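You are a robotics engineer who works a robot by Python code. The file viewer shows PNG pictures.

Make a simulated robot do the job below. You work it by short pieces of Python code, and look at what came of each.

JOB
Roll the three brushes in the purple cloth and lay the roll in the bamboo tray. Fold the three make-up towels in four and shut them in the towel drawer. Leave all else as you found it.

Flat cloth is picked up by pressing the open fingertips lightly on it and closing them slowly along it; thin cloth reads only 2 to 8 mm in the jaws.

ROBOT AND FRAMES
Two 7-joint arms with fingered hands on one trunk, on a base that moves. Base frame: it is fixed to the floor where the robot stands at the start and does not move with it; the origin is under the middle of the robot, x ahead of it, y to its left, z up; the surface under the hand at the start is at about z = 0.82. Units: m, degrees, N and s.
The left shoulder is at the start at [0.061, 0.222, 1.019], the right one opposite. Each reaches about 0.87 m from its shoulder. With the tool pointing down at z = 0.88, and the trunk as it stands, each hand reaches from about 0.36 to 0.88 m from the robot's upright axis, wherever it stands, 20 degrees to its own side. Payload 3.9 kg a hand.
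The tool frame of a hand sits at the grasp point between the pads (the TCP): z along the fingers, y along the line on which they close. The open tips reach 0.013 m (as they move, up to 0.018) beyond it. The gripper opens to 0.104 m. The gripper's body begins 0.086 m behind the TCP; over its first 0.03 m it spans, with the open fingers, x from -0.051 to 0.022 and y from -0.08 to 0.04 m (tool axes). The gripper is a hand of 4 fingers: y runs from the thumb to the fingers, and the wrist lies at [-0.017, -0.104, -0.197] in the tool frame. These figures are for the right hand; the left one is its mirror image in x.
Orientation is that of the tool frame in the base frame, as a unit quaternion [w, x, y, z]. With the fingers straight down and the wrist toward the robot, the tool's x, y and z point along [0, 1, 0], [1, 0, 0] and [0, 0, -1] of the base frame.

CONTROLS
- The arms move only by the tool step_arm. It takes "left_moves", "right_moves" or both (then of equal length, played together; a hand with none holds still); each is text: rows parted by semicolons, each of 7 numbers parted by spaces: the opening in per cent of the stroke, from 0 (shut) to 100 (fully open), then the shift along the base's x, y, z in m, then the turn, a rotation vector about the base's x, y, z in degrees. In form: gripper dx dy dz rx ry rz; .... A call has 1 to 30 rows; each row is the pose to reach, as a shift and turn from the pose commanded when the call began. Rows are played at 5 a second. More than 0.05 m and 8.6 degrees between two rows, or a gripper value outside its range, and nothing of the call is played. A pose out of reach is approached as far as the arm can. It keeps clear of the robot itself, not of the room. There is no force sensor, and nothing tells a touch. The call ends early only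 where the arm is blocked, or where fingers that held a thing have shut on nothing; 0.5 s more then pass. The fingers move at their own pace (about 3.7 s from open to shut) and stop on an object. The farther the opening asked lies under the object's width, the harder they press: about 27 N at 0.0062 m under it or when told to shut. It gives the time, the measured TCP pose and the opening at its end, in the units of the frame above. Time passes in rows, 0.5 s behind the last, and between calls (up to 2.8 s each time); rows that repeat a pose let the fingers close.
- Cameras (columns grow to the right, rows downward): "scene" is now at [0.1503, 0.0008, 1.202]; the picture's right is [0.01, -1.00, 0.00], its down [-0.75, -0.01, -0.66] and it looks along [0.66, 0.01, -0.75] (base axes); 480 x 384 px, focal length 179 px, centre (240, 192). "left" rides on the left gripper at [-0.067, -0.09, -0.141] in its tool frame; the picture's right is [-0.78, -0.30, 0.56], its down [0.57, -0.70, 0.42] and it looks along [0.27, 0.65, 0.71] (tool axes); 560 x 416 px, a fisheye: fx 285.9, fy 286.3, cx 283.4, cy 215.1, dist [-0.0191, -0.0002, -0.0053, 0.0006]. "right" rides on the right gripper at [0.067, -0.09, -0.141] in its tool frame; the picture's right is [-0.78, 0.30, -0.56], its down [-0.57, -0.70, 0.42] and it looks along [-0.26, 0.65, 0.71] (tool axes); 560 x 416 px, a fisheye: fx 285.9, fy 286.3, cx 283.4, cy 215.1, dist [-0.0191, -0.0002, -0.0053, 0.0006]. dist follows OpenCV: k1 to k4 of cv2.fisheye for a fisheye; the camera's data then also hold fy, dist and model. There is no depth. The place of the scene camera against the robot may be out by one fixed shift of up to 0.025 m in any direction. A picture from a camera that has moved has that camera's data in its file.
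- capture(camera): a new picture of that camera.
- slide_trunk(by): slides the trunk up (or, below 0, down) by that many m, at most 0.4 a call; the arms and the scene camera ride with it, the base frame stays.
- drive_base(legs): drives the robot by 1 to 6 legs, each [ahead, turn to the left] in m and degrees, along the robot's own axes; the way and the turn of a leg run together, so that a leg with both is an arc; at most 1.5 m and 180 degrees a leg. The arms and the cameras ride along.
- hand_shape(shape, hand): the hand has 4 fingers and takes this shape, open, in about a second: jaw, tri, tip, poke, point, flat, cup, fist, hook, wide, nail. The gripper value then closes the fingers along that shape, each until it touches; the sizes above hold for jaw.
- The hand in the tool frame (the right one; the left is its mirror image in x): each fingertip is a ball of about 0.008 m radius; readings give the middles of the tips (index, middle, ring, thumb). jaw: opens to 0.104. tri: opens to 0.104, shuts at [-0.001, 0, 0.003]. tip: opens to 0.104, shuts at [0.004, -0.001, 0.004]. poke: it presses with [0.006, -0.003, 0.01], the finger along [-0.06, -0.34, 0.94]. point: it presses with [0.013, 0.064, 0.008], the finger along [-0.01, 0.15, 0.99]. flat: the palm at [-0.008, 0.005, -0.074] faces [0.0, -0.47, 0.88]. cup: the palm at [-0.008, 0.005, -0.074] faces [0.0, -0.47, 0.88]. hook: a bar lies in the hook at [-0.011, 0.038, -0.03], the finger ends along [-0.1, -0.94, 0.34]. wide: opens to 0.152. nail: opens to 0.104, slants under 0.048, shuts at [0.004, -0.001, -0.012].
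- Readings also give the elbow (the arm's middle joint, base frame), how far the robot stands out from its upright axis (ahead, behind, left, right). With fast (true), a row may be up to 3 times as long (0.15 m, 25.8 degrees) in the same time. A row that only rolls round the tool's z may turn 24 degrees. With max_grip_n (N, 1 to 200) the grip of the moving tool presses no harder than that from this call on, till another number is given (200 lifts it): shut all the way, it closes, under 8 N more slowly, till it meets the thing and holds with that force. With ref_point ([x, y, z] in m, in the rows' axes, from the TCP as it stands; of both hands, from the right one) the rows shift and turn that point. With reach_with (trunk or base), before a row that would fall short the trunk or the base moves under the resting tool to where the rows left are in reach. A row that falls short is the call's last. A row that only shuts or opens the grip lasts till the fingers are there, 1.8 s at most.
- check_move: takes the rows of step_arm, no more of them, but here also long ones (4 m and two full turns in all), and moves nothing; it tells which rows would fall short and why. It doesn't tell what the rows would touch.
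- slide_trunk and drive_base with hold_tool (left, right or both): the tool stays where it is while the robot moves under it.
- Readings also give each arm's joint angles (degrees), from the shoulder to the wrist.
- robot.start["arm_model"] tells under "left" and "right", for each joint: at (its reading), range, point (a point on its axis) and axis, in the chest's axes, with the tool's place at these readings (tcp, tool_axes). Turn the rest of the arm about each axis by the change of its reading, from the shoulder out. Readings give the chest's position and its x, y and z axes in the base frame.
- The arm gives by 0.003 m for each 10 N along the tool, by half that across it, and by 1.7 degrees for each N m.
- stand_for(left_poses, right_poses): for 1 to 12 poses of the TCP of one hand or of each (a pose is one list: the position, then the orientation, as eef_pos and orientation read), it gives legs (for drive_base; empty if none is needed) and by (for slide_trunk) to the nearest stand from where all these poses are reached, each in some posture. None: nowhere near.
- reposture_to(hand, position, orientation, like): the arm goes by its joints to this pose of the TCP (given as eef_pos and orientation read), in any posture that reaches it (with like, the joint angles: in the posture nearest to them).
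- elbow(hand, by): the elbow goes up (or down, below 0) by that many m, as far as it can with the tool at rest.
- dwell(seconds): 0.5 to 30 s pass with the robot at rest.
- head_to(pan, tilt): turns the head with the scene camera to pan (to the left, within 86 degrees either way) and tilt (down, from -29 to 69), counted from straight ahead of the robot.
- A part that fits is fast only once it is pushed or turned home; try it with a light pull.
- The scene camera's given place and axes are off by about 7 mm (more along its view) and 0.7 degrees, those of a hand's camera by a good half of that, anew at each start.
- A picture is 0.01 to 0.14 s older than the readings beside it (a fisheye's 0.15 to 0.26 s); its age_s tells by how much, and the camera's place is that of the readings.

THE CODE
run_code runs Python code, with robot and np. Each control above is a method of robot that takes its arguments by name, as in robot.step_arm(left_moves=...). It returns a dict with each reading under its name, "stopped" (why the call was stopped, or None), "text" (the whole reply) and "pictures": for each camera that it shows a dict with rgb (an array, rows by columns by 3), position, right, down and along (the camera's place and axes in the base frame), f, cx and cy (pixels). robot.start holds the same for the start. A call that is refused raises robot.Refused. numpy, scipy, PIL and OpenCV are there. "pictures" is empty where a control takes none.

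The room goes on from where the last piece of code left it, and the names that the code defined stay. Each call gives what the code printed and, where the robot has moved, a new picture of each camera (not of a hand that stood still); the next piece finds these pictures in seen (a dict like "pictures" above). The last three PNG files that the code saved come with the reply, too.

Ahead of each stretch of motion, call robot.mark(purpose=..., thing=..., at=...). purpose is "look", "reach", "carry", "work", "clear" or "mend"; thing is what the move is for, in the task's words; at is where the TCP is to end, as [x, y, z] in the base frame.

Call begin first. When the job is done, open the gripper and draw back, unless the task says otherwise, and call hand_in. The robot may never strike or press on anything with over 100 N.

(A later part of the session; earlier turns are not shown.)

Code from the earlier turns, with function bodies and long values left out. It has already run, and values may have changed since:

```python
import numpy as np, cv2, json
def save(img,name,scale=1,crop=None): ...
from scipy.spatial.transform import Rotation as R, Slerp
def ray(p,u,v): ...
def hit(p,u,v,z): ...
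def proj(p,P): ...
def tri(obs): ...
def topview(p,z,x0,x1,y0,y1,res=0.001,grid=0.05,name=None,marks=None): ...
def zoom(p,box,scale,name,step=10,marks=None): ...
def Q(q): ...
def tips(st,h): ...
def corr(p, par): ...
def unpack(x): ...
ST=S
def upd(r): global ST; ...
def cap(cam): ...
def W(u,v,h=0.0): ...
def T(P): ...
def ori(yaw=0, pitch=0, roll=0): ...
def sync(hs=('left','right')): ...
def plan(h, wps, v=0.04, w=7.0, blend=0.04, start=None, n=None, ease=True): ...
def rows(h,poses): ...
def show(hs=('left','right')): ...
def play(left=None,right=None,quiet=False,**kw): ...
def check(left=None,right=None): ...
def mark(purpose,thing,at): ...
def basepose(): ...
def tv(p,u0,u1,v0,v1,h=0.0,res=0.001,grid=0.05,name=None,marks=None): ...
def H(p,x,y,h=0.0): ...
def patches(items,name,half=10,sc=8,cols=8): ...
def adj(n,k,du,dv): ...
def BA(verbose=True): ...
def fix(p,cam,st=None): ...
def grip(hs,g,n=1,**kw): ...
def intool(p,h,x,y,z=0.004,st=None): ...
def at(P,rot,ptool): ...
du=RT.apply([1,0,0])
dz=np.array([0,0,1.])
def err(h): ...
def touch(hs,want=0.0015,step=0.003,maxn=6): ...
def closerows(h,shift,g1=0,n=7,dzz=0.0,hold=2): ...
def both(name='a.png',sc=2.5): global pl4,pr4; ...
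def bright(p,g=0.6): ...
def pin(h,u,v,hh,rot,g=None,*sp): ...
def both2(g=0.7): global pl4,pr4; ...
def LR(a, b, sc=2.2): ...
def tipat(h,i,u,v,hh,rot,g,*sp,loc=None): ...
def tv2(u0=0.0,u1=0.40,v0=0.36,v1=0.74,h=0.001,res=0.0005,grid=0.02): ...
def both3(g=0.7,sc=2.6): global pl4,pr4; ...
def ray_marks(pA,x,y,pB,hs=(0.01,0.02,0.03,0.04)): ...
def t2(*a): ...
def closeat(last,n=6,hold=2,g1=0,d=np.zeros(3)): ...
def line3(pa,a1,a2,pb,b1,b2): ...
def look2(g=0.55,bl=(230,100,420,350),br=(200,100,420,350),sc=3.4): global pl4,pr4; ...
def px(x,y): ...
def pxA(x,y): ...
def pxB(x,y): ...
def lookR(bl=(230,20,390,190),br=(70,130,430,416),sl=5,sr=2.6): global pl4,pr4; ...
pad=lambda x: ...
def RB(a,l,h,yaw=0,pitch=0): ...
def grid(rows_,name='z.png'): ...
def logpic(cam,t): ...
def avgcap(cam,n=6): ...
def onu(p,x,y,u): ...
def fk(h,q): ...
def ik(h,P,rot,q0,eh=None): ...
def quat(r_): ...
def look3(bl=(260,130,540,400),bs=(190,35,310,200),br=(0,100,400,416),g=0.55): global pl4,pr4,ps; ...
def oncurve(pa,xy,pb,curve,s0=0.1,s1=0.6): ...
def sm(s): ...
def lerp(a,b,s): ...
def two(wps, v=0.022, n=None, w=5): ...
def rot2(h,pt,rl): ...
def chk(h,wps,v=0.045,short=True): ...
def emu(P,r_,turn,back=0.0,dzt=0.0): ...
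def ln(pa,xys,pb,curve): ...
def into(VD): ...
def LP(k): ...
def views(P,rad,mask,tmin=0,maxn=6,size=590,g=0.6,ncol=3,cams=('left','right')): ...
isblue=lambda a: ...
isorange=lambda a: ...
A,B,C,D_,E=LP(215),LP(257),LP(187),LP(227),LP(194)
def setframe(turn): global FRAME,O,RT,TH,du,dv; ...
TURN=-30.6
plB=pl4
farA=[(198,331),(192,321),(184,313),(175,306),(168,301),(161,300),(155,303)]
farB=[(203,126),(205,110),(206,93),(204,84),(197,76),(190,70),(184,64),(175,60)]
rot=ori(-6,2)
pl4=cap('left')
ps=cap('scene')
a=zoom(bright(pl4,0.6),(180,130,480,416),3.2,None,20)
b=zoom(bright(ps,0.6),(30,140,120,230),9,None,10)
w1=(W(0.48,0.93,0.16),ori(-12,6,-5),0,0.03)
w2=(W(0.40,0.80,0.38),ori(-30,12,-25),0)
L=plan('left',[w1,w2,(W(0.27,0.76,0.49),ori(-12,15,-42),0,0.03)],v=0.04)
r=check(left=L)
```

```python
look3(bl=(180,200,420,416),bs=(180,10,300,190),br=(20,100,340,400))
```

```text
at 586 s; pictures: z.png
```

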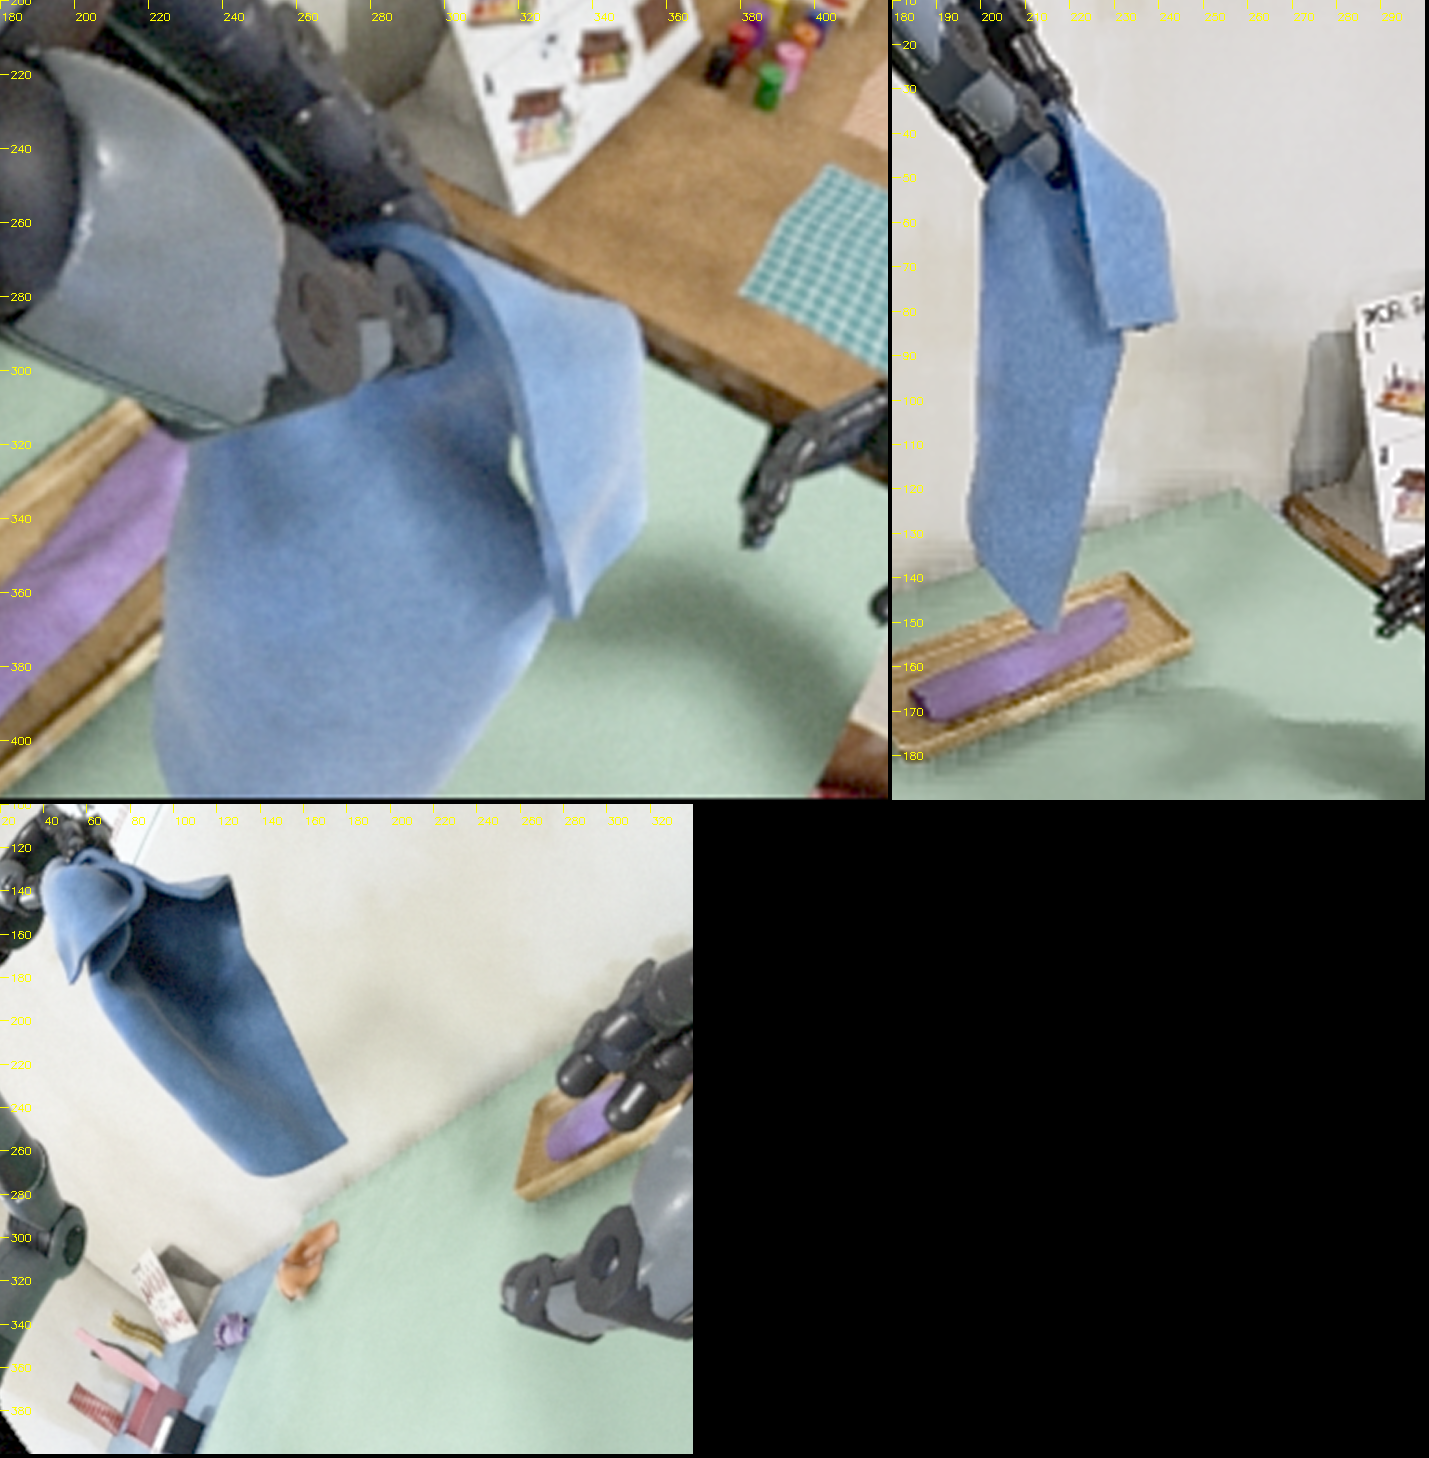

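```python
ps=cap('scene'); pr4=cap('right'); pl4=cap('left')
a=zoom(bright(pr4,0.5),(20,100,200,290),5.2,None,10); b=zoom(bright(ps,0.55),(185,25,260,160),7.3,None,10); grid([[a,b]],'z.png')
print(t2((ps,214,152),(pr4,180,256))); print(t2((ps,229,84),(pr4,54,183)))
for xy in [(126,134),(180,256),(140,271)]: print(xy,[onu2.round(3) for onu2 in [T(np.array(pr4['position'])+ray(pr4,*xy)*s) for s in (0.33,0.38,0.43)]])
```

```text
(array([0.2627, 0.7937, 0.2365]), array([[-0.3, -2.1],
       [ 1.3,  4.2]]))
(array([0.223 , 0.7363, 0.4357]), array([[ 0.2, -0.7],
       [ 0.4,  1. ]]))
(126, 134) [array([0.317, 0.69 , 0.399]), array([0.331, 0.737, 0.409]), array([0.345, 0.784, 0.419])]
(180, 256) [array([0.257, 0.701, 0.262]), array([0.262, 0.75 , 0.251]), array([0.267, 0.799, 0.241])]
(140, 271) [array([0.215, 0.708, 0.288]), array([0.214, 0.757, 0.282]), array([0.212, 0.807, 0.275])]
at 586 s; pictures: z.png
```

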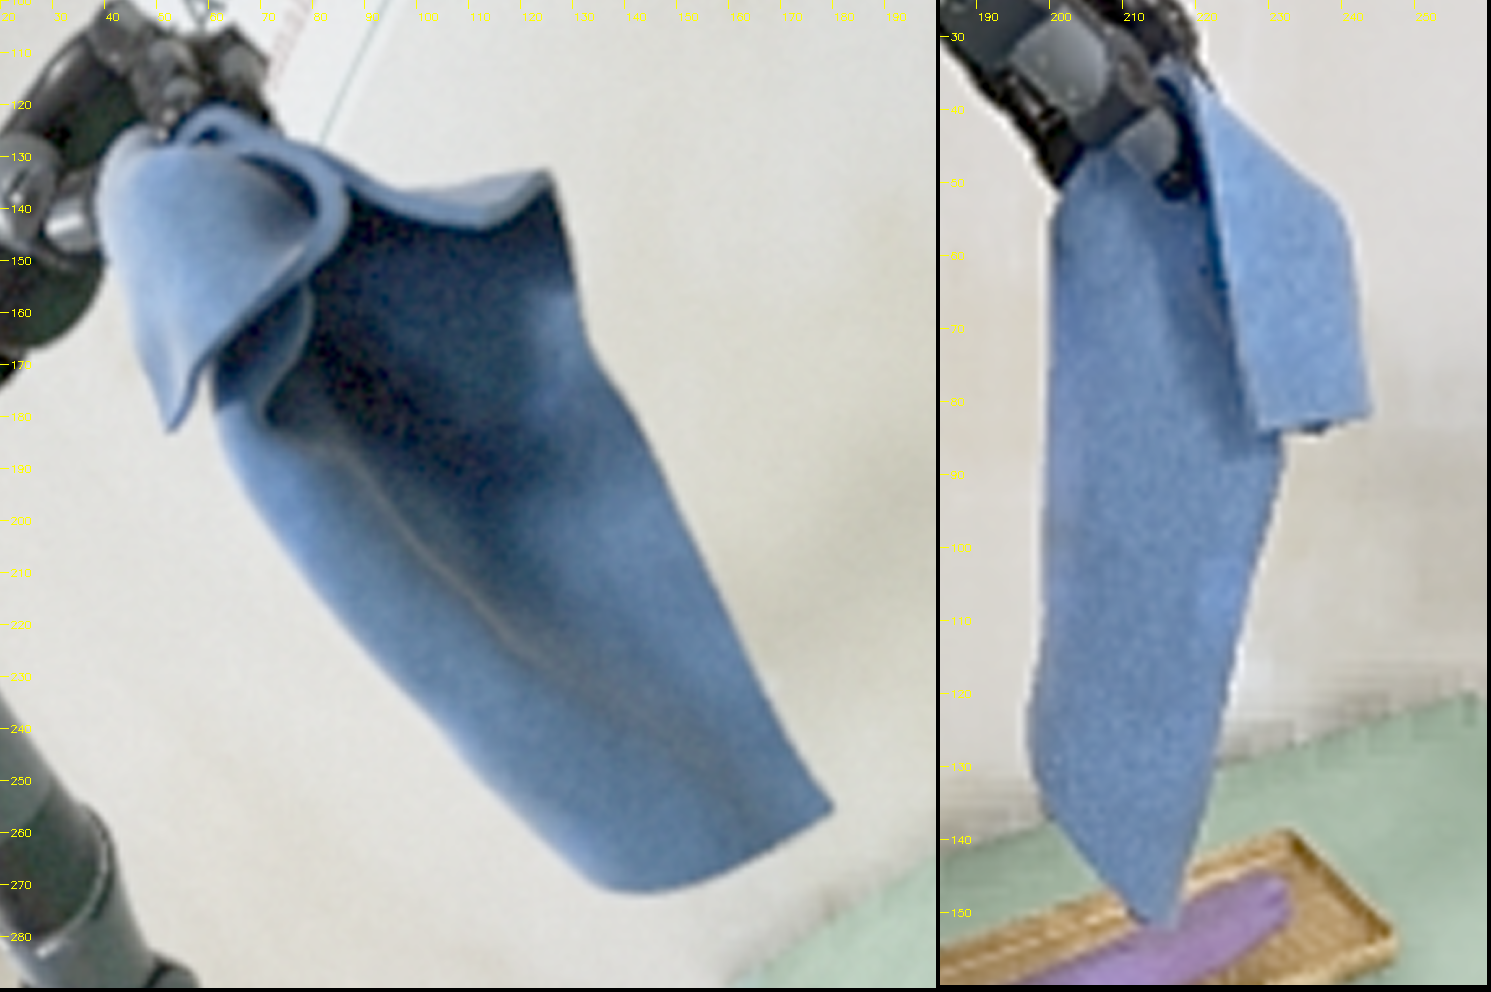

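```python
rot=ori(34,0,100); Cg=np.array([0.274,0.746,0.24])
L=plan('left',[(W(0.25,0.72,0.49),ori(-62,15,-42),0)],v=0.02,w=5)
Rr=plan('right',[(W(*Cg)+dz*0.018-rot.apply([0,0,1])*0.09,rot,55)],v=0.02,w=5)
r=check(left=L,right=Rr)
if 'every row' in r['text']:
    mark('reach','corner of the blue make-up towel',W(*Cg))
    play(left=L,right=Rr)
```

```text
check: every row is in reach
left fingertips at the last pose, as now bent (base frame): [[0.616, 0.216, 1.312], [0.629, 0.212, 1.299], [0.645, 0.216, 1.289], [0.622, 0.23, 1.304]]
right fingertips at the last pose, as now bent (base frame): [[0.686, 0.135, 1.072], [0.687, 0.139, 1.051], [0.687, 0.139, 1.029], [0.614, 0.144, 1.062]]
left uvh [0.2501 0.7192 0.4902] err mm [ 0.1 -0.8  0.2] deg 0.2 gap 0.0 q [71.8, 42.2, -22.1, 84.5, 112.8, -80.8, 17.3] elbow [0.032 1.057 0.404]
    tips [[-0.0071, 0.0049, 0.0044], [0.0107, 0.0053, 0.0043], [0.0293, -0.0008, 0.001], [-0.0001, -0.0093, 0.0032]]  tip h mm [492.8 481.  469.6 486.2]
right uvh [0.3231 0.672  0.2424] err mm [-0.5 -0.6  0. ] deg 0.3 gap 0.0554 q [60.0, 34.4, -82.4, 41.6, 17.1, 75.1, 153.5] elbow [0.018 0.398 0.306]
    tips [[0.0102, 0.0365, 0.0039], [-0.0111, 0.0353, 0.004], [-0.0326, 0.0364, -0.0002], [-0.0007, -0.0371, 0.0031]]  tip h mm [252.9 232.  210.1 242.4]
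t 589.0 chest [-0.319  0.715  0.412] 1.2311
at 589 s; pictures: scene, right, left
```

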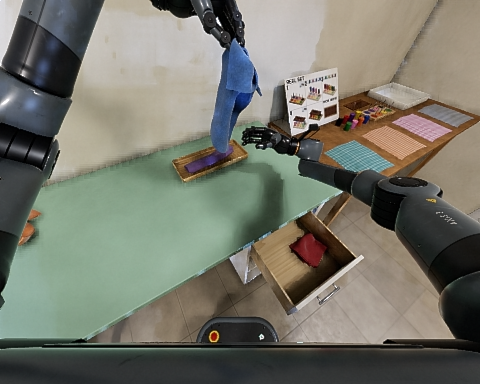

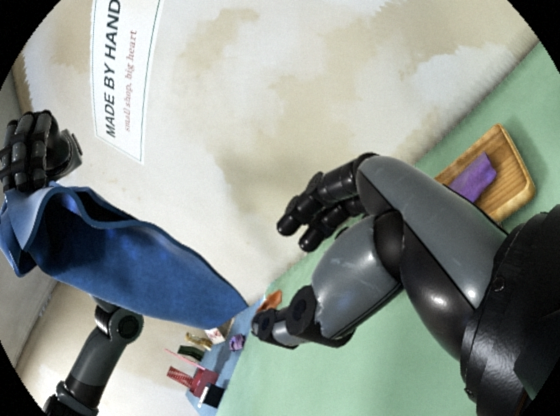

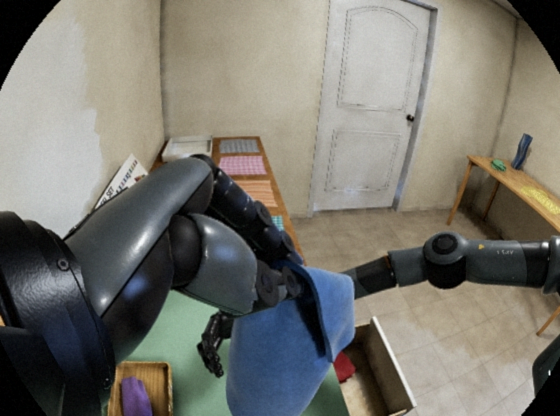

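```python
prP=pr4; ps=cap('scene'); pr4=cap('right')
a=zoom(bright(pr4,0.5),(40,80,340,380),3.2,None,20); b=zoom(bright(ps,0.55),(200,25,300,170),6.6,None,10); grid([[a,b]],'z.png')
```

```text
at 590 s; pictures: z.png
```

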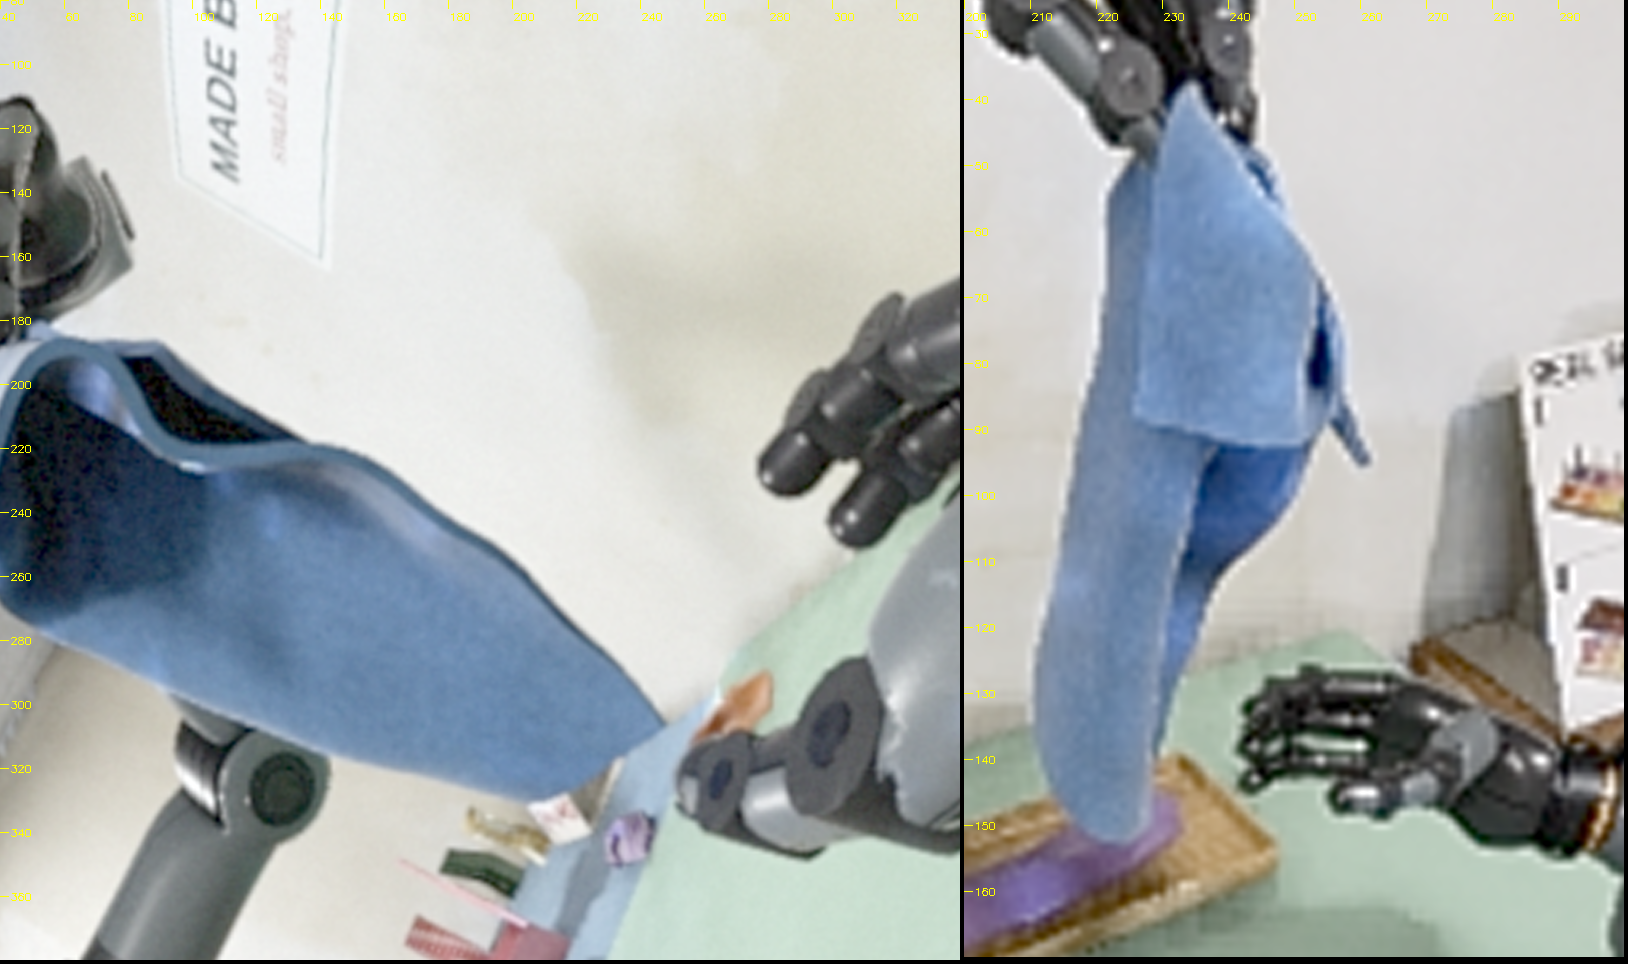

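```python
def moved(p,P0,P1,ang):
    Z=R.from_euler('z',ang,degrees=True); q=dict(p); q['position']=P1+Z.apply(np.array(p['position'])-P0)
    for k in ('right','down','along'): q[k]=Z.apply(p[k])
    return q
pm=moved(prP,W(0.2694,0.7595,0.4901),np.array(ST['left_eef_pos']),-50)
print(t2((pm,180,256),(pr4,248,305)))
X=t2((pm,180,256),(pr4,248,305))[0]; print(proj(ps,W(*X)))
e1=[(180,256),(170,240),(160,220),(150,198),(141,180),(133,166)]; e2=[(180,256),(168,263),(155,269),(143,272),(133,269)]
for xy in [(240,295),(228,282),(212,267),(195,249)]: print('e1',*[np.round(x,3) for x in oncurve(pr4,xy,pm,e1,0.12,0.4)])
for xy in [(238,313),(228,321),(215,329)]: print('e2',*[np.round(x,3) for x in oncurve(pr4,xy,pm,e2,0.12,0.4)])
sc=[(226,152),(228.5,143),(231,130),(236,118),(241,109),(247,103)]
for xy in [(248,305),(240,295),(228,282),(212,267),(195,249)]: print('e1s',*[np.round(x,3) for x in oncurve(pr4,xy,ps,sc,0.12,0.4)])
a=zoom(bright(pr4,0.6),(190,260,290,350),9,None,10); b=zoom(bright(ps,0.6),(205,120,250,160),20,None,5,marks=[proj(ps,W(*X))]); grid([[a,b]],'z.png')
```

```text
(array([0.2773, 0.7453, 0.2401]), array([[ 0.5,  0.3],
       [-0.9, -0.6]]))
[229.7124 146.6874]
e1 [0.282 0.745 0.25 ] 0.179
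e1 [0.288 0.742 0.265] 0.301
e1 [0.294 0.736 0.283] 0.042
e1 [0.301 0.731 0.303] 0.275
e2 [0.267 0.742 0.244] 0.124
e2 [0.256 0.741 0.249] 0.193
e2 [0.243 0.744 0.255] 0.088
e1s [0.275 0.753 0.238] 0.068
e1s [0.281 0.749 0.249] 0.161
e1s [0.287 0.746 0.265] 0.041
e1s [0.293 0.741 0.283] 0.122
e1s [0.301 0.733 0.303] 0.173
at 590 s; pictures: z.png
```

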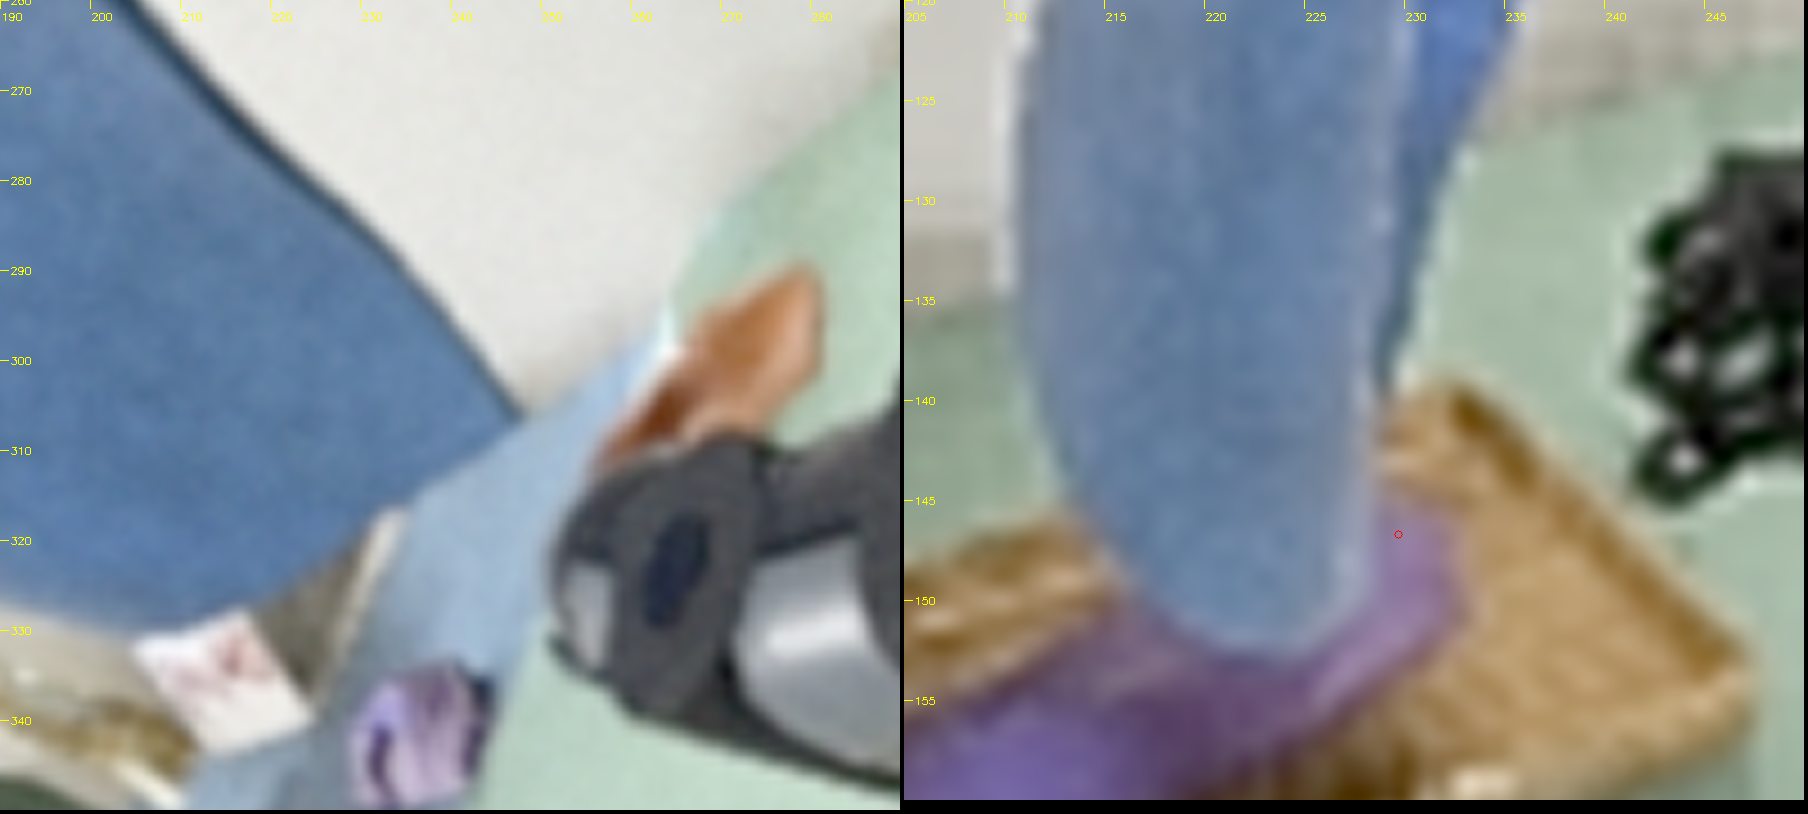

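```python
rot=ori(50,0,100); P=W(0.2677,0.7455,0.2595)-rot.apply([0,0,0.001])
Rr=plan('right',[(P-rot.apply([0,0,1])*0.045,rot,50),(P,rot,48,0.02)],v=0.03)
Rr+=closeat(Rr[-1],n=7,hold=2)
r=check(right=Rr)
if 'every row' in r['text']:
    mark('reach','corner of the blue make-up towel',P)
    play(right=Rr,max_grip_n=22)
ps=cap('scene'); pr4=cap('right')
a=zoom(bright(pr4,0.6),(160,150,380,370),4.2,None,20); b=zoom(bright(ps,0.55),(200,110,270,170),13,None,10); grid([[a,b]],'z.png')
```

```text
check: every row is in reach
right fingertips at the last pose, as now bent (base frame): [[0.69, 0.236, 1.089], [0.689, 0.24, 1.068], [0.689, 0.239, 1.046], [0.618, 0.224, 1.079]]
right uvh [0.2687 0.745  0.2591] err mm [ 0.2  0.1 -0.2] deg 0.3 gap 0.0065 q [76.5, 30.1, -113.5, 48.8, 40.2, 83.3, 146.3] elbow [0.048 0.437 0.361]
    tips [[0.0075, 0.01, 0.0039], [-0.0104, 0.0106, 0.0028], [-0.0304, 0.006, -0.0005], [0.001, -0.0049, 0.0007]]  tip h mm [267.1 249.3 229.  260.2]
t 596.7 chest [-0.319  0.715  0.41 ] 1.229
at 597 s; pictures: scene, right, z.png
```

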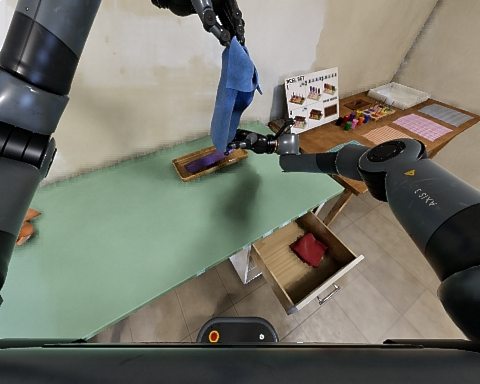

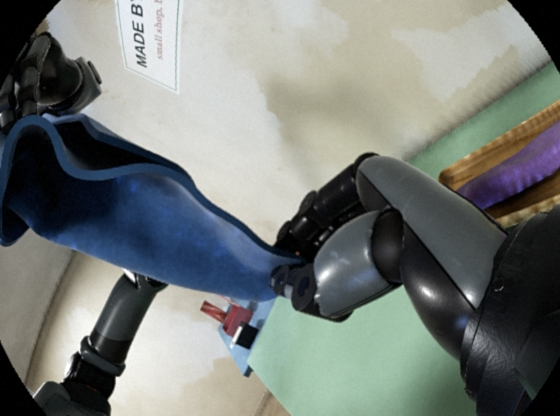

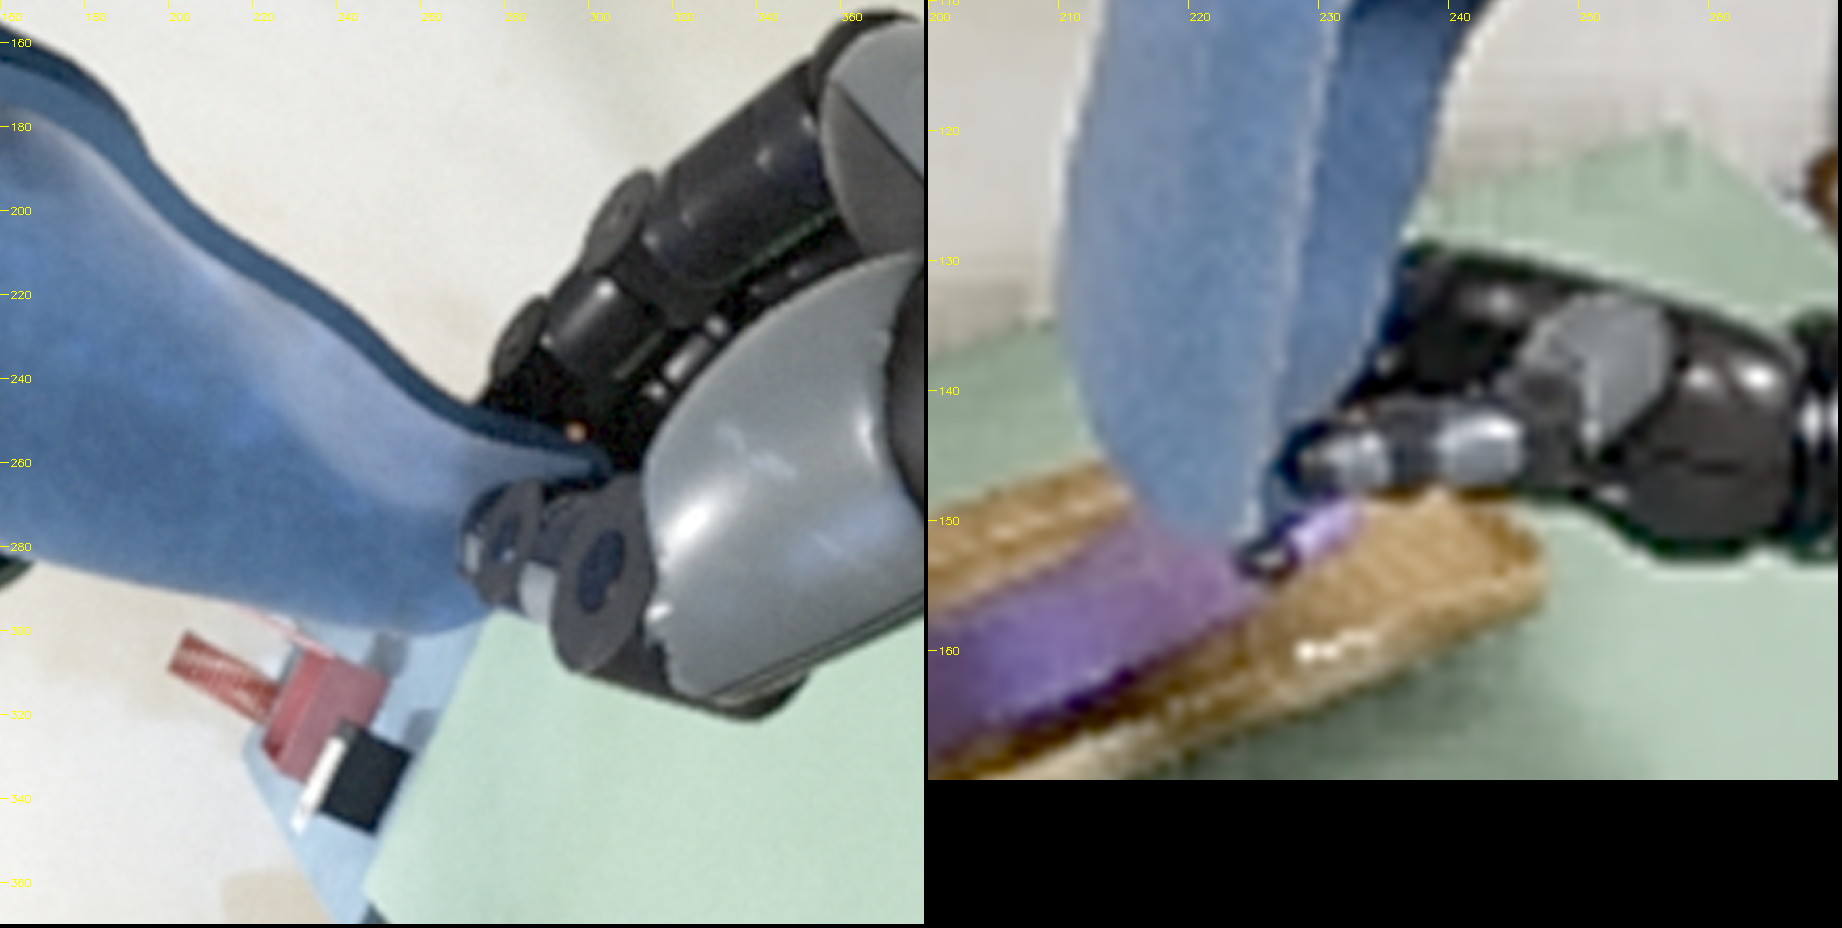

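```python
def swap(yawF=140,rollF=-58):
    Rr=plan('right',[(W(0.27,0.675,0.35),ori(42,0,60),0),(W(0.26,0.68,0.45),ori(38,0,15),0)],v=0.03,n=14)
    L=plan('left',[(W(0.27,0.86,0.45),ori(-35,12,-55),0),(W(0.275,0.88,0.38),ori(-18,8,-68),0)],v=0.03,n=14)
    L2=plan('left',[(W(0.278,0.89,0.36),ori(-15,6,-72),40,0.008),(W(0.289,0.94,0.28),ori(-8,0,-82),45)],start=L[-1],v=0.025)
    R2=[Rr[-1]]*3+plan('right',[(W(0.25,0.69,0.455),ori(60,0,-45),0),(W(0.24,0.70,0.45),ori(yawF,0,rollF),0)],start=Rr[-1],v=0.02,w=6.5)
    print([round(np.linalg.norm(a[0]-b[0]),3) for a,b in zip(L,Rr)])
    return L+L2,Rr+R2
L,Rr=swap()
r=check(left=L,right=Rr)
if 'every row' in r['text']:
    mark('work','blue make-up towel',Rr[-1][0])
    play(left=L,right=Rr)
```

```text
[np.float64(0.225), np.float64(0.208), np.float64(0.191), np.float64(0.179), np.float64(0.175), np.float64(0.178), np.float64(0.184), np.float64(0.189), np.float64(0.19), np.float64(0.191), np.float64(0.193), np.float64(0.201), np.float64(0.208), np.float64(0.212)]
check: every row is in reach
left fingertips at the last pose, as now bent (base frame): [[0.796, 0.357, 1.106], [0.797, 0.358, 1.088], [0.798, 0.366, 1.07], [0.788, 0.368, 1.099]]
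right fingertips at the last pose, as now bent (base frame): [[0.601, 0.221, 1.261], [0.61, 0.223, 1.277], [0.619, 0.22, 1.295], [0.605, 0.207, 1.268]]
left uvh [0.2891 0.9396 0.2795] err mm [ 0.1 -0.4 -0.5] deg 0.4 gap 0.0454 q [18.9, 52.0, -1.5, 92.9, 122.5, -56.7, 22.3] elbow [-0.137  1.159  0.254]
    tips [[-0.01, 0.03, 0.0035], [0.011, 0.0315, 0.0044], [0.0319, 0.031, -0.0002], [0.0007, -0.0321, 0.0038]]  tip h mm [288.9 268.  248.  278.3]
right uvh [0.24   0.6999 0.45  ] err mm [-0.  -0.1  0. ] deg 0.2 gap 0.0015 q [89.7, 72.0, -77.2, 93.4, -17.7, 56.4, 40.6] elbow [-0.039  0.29   0.5  ]
    tips [[0.0083, 0.0106, 0.0041], [-0.0109, 0.0092, 0.0044], [-0.0301, 0.0033, -0.0001], [-0.0005, -0.0031, -0.0002]]  tip h mm [440.8 456.9 475.6 450.5]
t 606.3 chest [-0.319  0.715  0.41 ] 1.2293
at 607 s; pictures: scene, right, left
```

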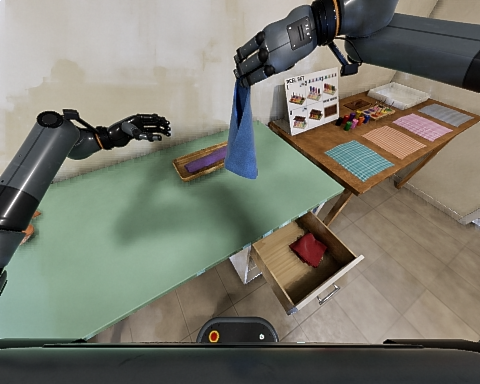

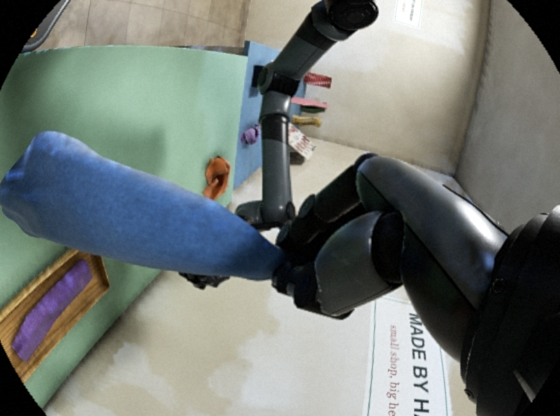

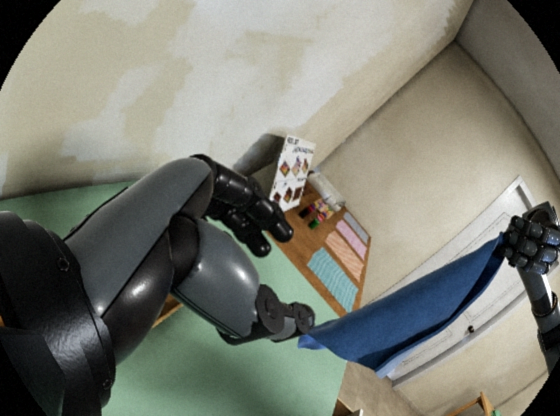

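```python
look3(bl=(260,180,540,416),bs=(190,55,310,200),br=(0,60,400,416))
```

```text
at 611 s; pictures: z.png
```

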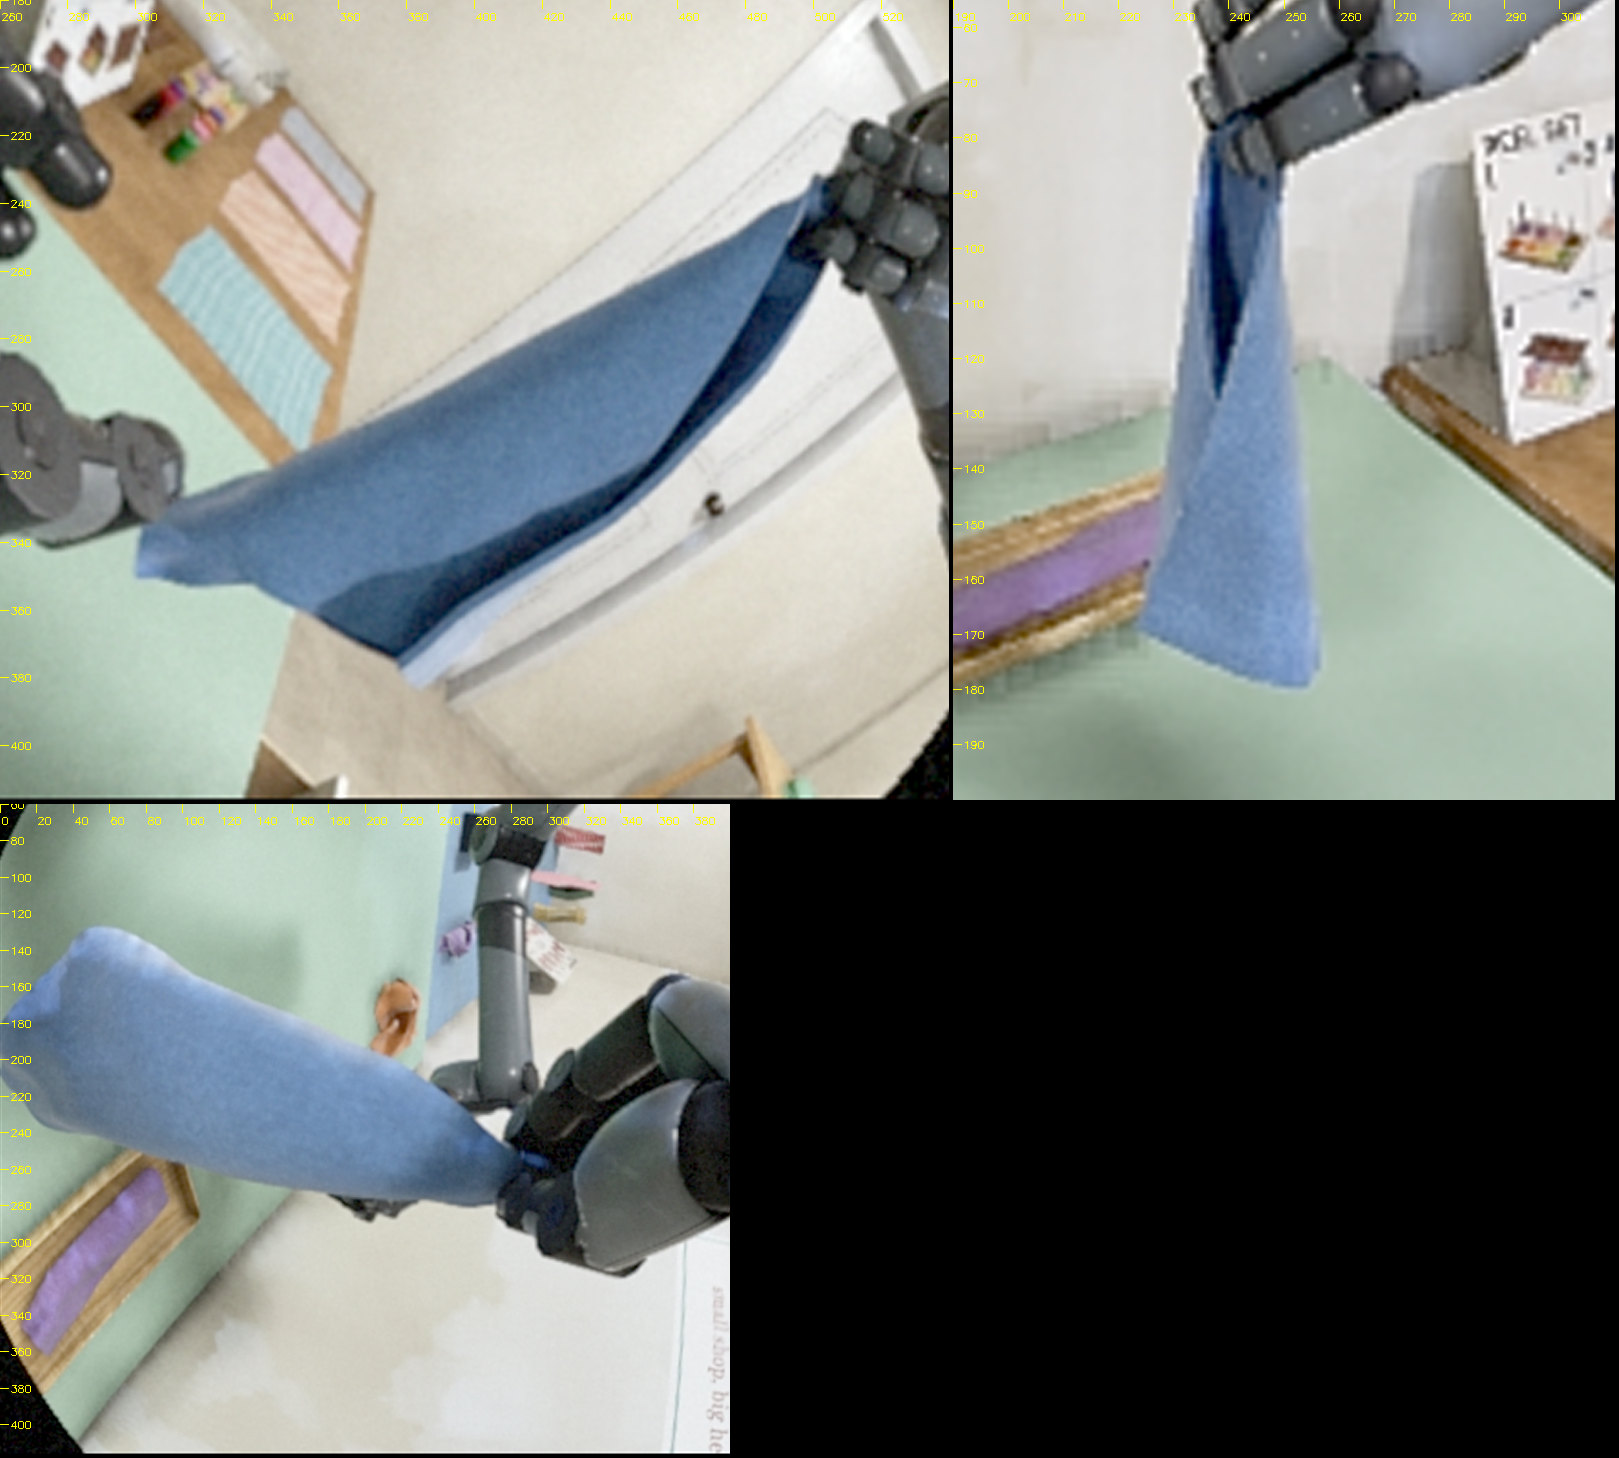

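```python
ps=cap('scene'); pl4=cap('left')
a=zoom(bright(pl4,0.5),(320,280,470,400),7,None,10); b=zoom(bright(ps,0.55),(210,120,270,190),12,None,10); grid([[a,b]],'z.png')
print(t2((ps,224,169.5),(pl4,378,374)))
up=[(224,169.5),(228,157),(233,143),(238.5,128),(244,108)]; low=[(224,169.5),(235,174.5),(245,178),(254,179.5)]
for xy in [(388,364),(400,354),(420,341),(440,329)]: print('up',*[np.round(x,3) for x in oncurve(pl4,xy,ps,up)])
for xy in [(380,377),(382,380),(384,382)]: print('low',*[np.round(x,3) for x in oncurve(pl4,xy,ps,low)])
```

```text
(array([0.1936, 0.7583, 0.2218]), array([[ 0.2, -0.4],
       [-0.4,  1. ]]))
up [0.2   0.753 0.238] 0.126
up [0.203 0.747 0.255] 0.122
up [0.204 0.738 0.281] 0.066
up [0.203 0.73  0.307] 0.186
low [0.184 0.693 0.194] 0.053
low [0.182 0.728 0.21 ] 0.402
low [0.178 0.728 0.212] 1.026
at 612 s; pictures: z.png
```

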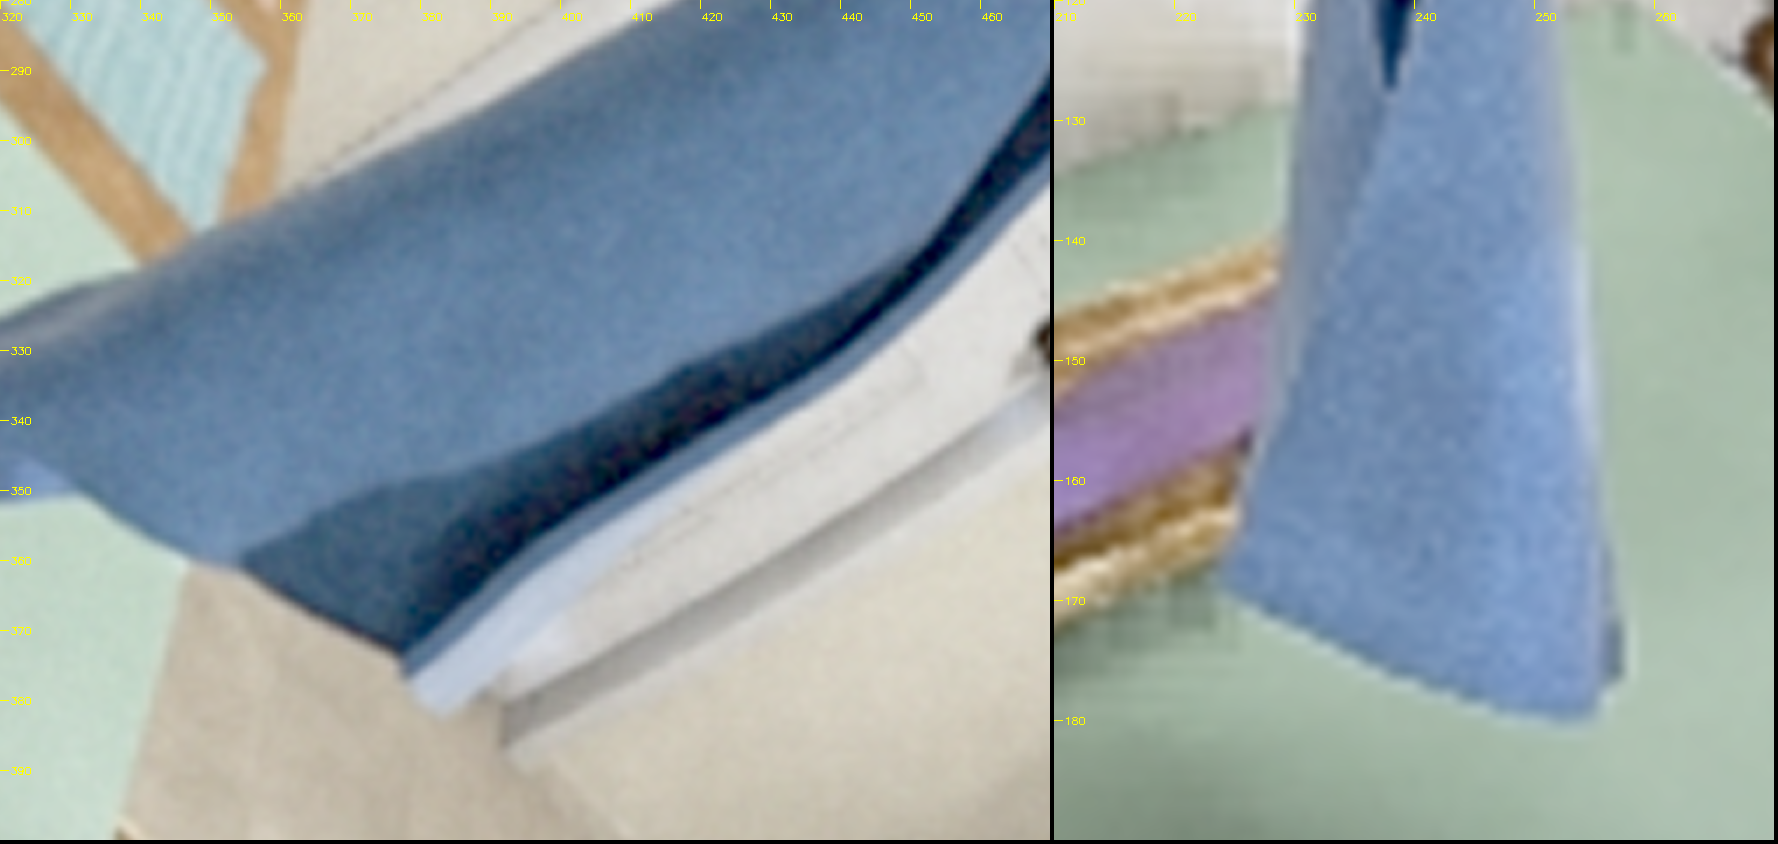

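```python
rotL=ori(-18,0,-72); P=W(0.191,0.7365,0.233)-rotL.apply([0,0.003,0.001])
L=plan('left',[(P-rotL.apply([0,0,1])*0.06,rotL,36),(P,rotL,35,0.02)],v=0.035)
L+=closeat(L[-1],n=5,hold=2,d=rotL.apply([0,0.002,0]))
r=check(left=L)
if 'every row' in r['text']:
    mark('reach','second corner of the blue make-up towel',P)
    play(left=L,max_grip_n=22)
ps=cap('scene'); pl4=cap('left')
a=zoom(bright(pl4,0.5),(220,180,420,380),4.4,None,20); b=zoom(bright(ps,0.55),(195,120,270,195),11.5,None,10); grid([[a,b]],'z.png')
```

```text
check: every row is in reach
left fingertips at the last pose, as now bent (base frame): [[0.6, 0.243, 1.061], [0.606, 0.246, 1.041], [0.615, 0.251, 1.022], [0.571, 0.298, 1.052]]
left uvh [0.1901 0.737  0.2333] err mm [-0.2 -0.7 -0. ] deg 0.4 gap 0.0046 q [19.5, 53.5, -26.3, 121.1, 98.8, -35.7, 39.2] elbow [-0.137  1.155  0.25 ]
    tips [[-0.008, 0.0104, 0.0036], [0.0105, 0.0103, 0.0028], [0.0309, 0.0054, 0.001], [-0.0006, -0.0033, 0.001]]  tip h mm [239.8 222.4 203.6 233.6]
t 616.7 chest [-0.319  0.715  0.41 ] 1.2289
at 617 s; pictures: scene, left, z.png
```

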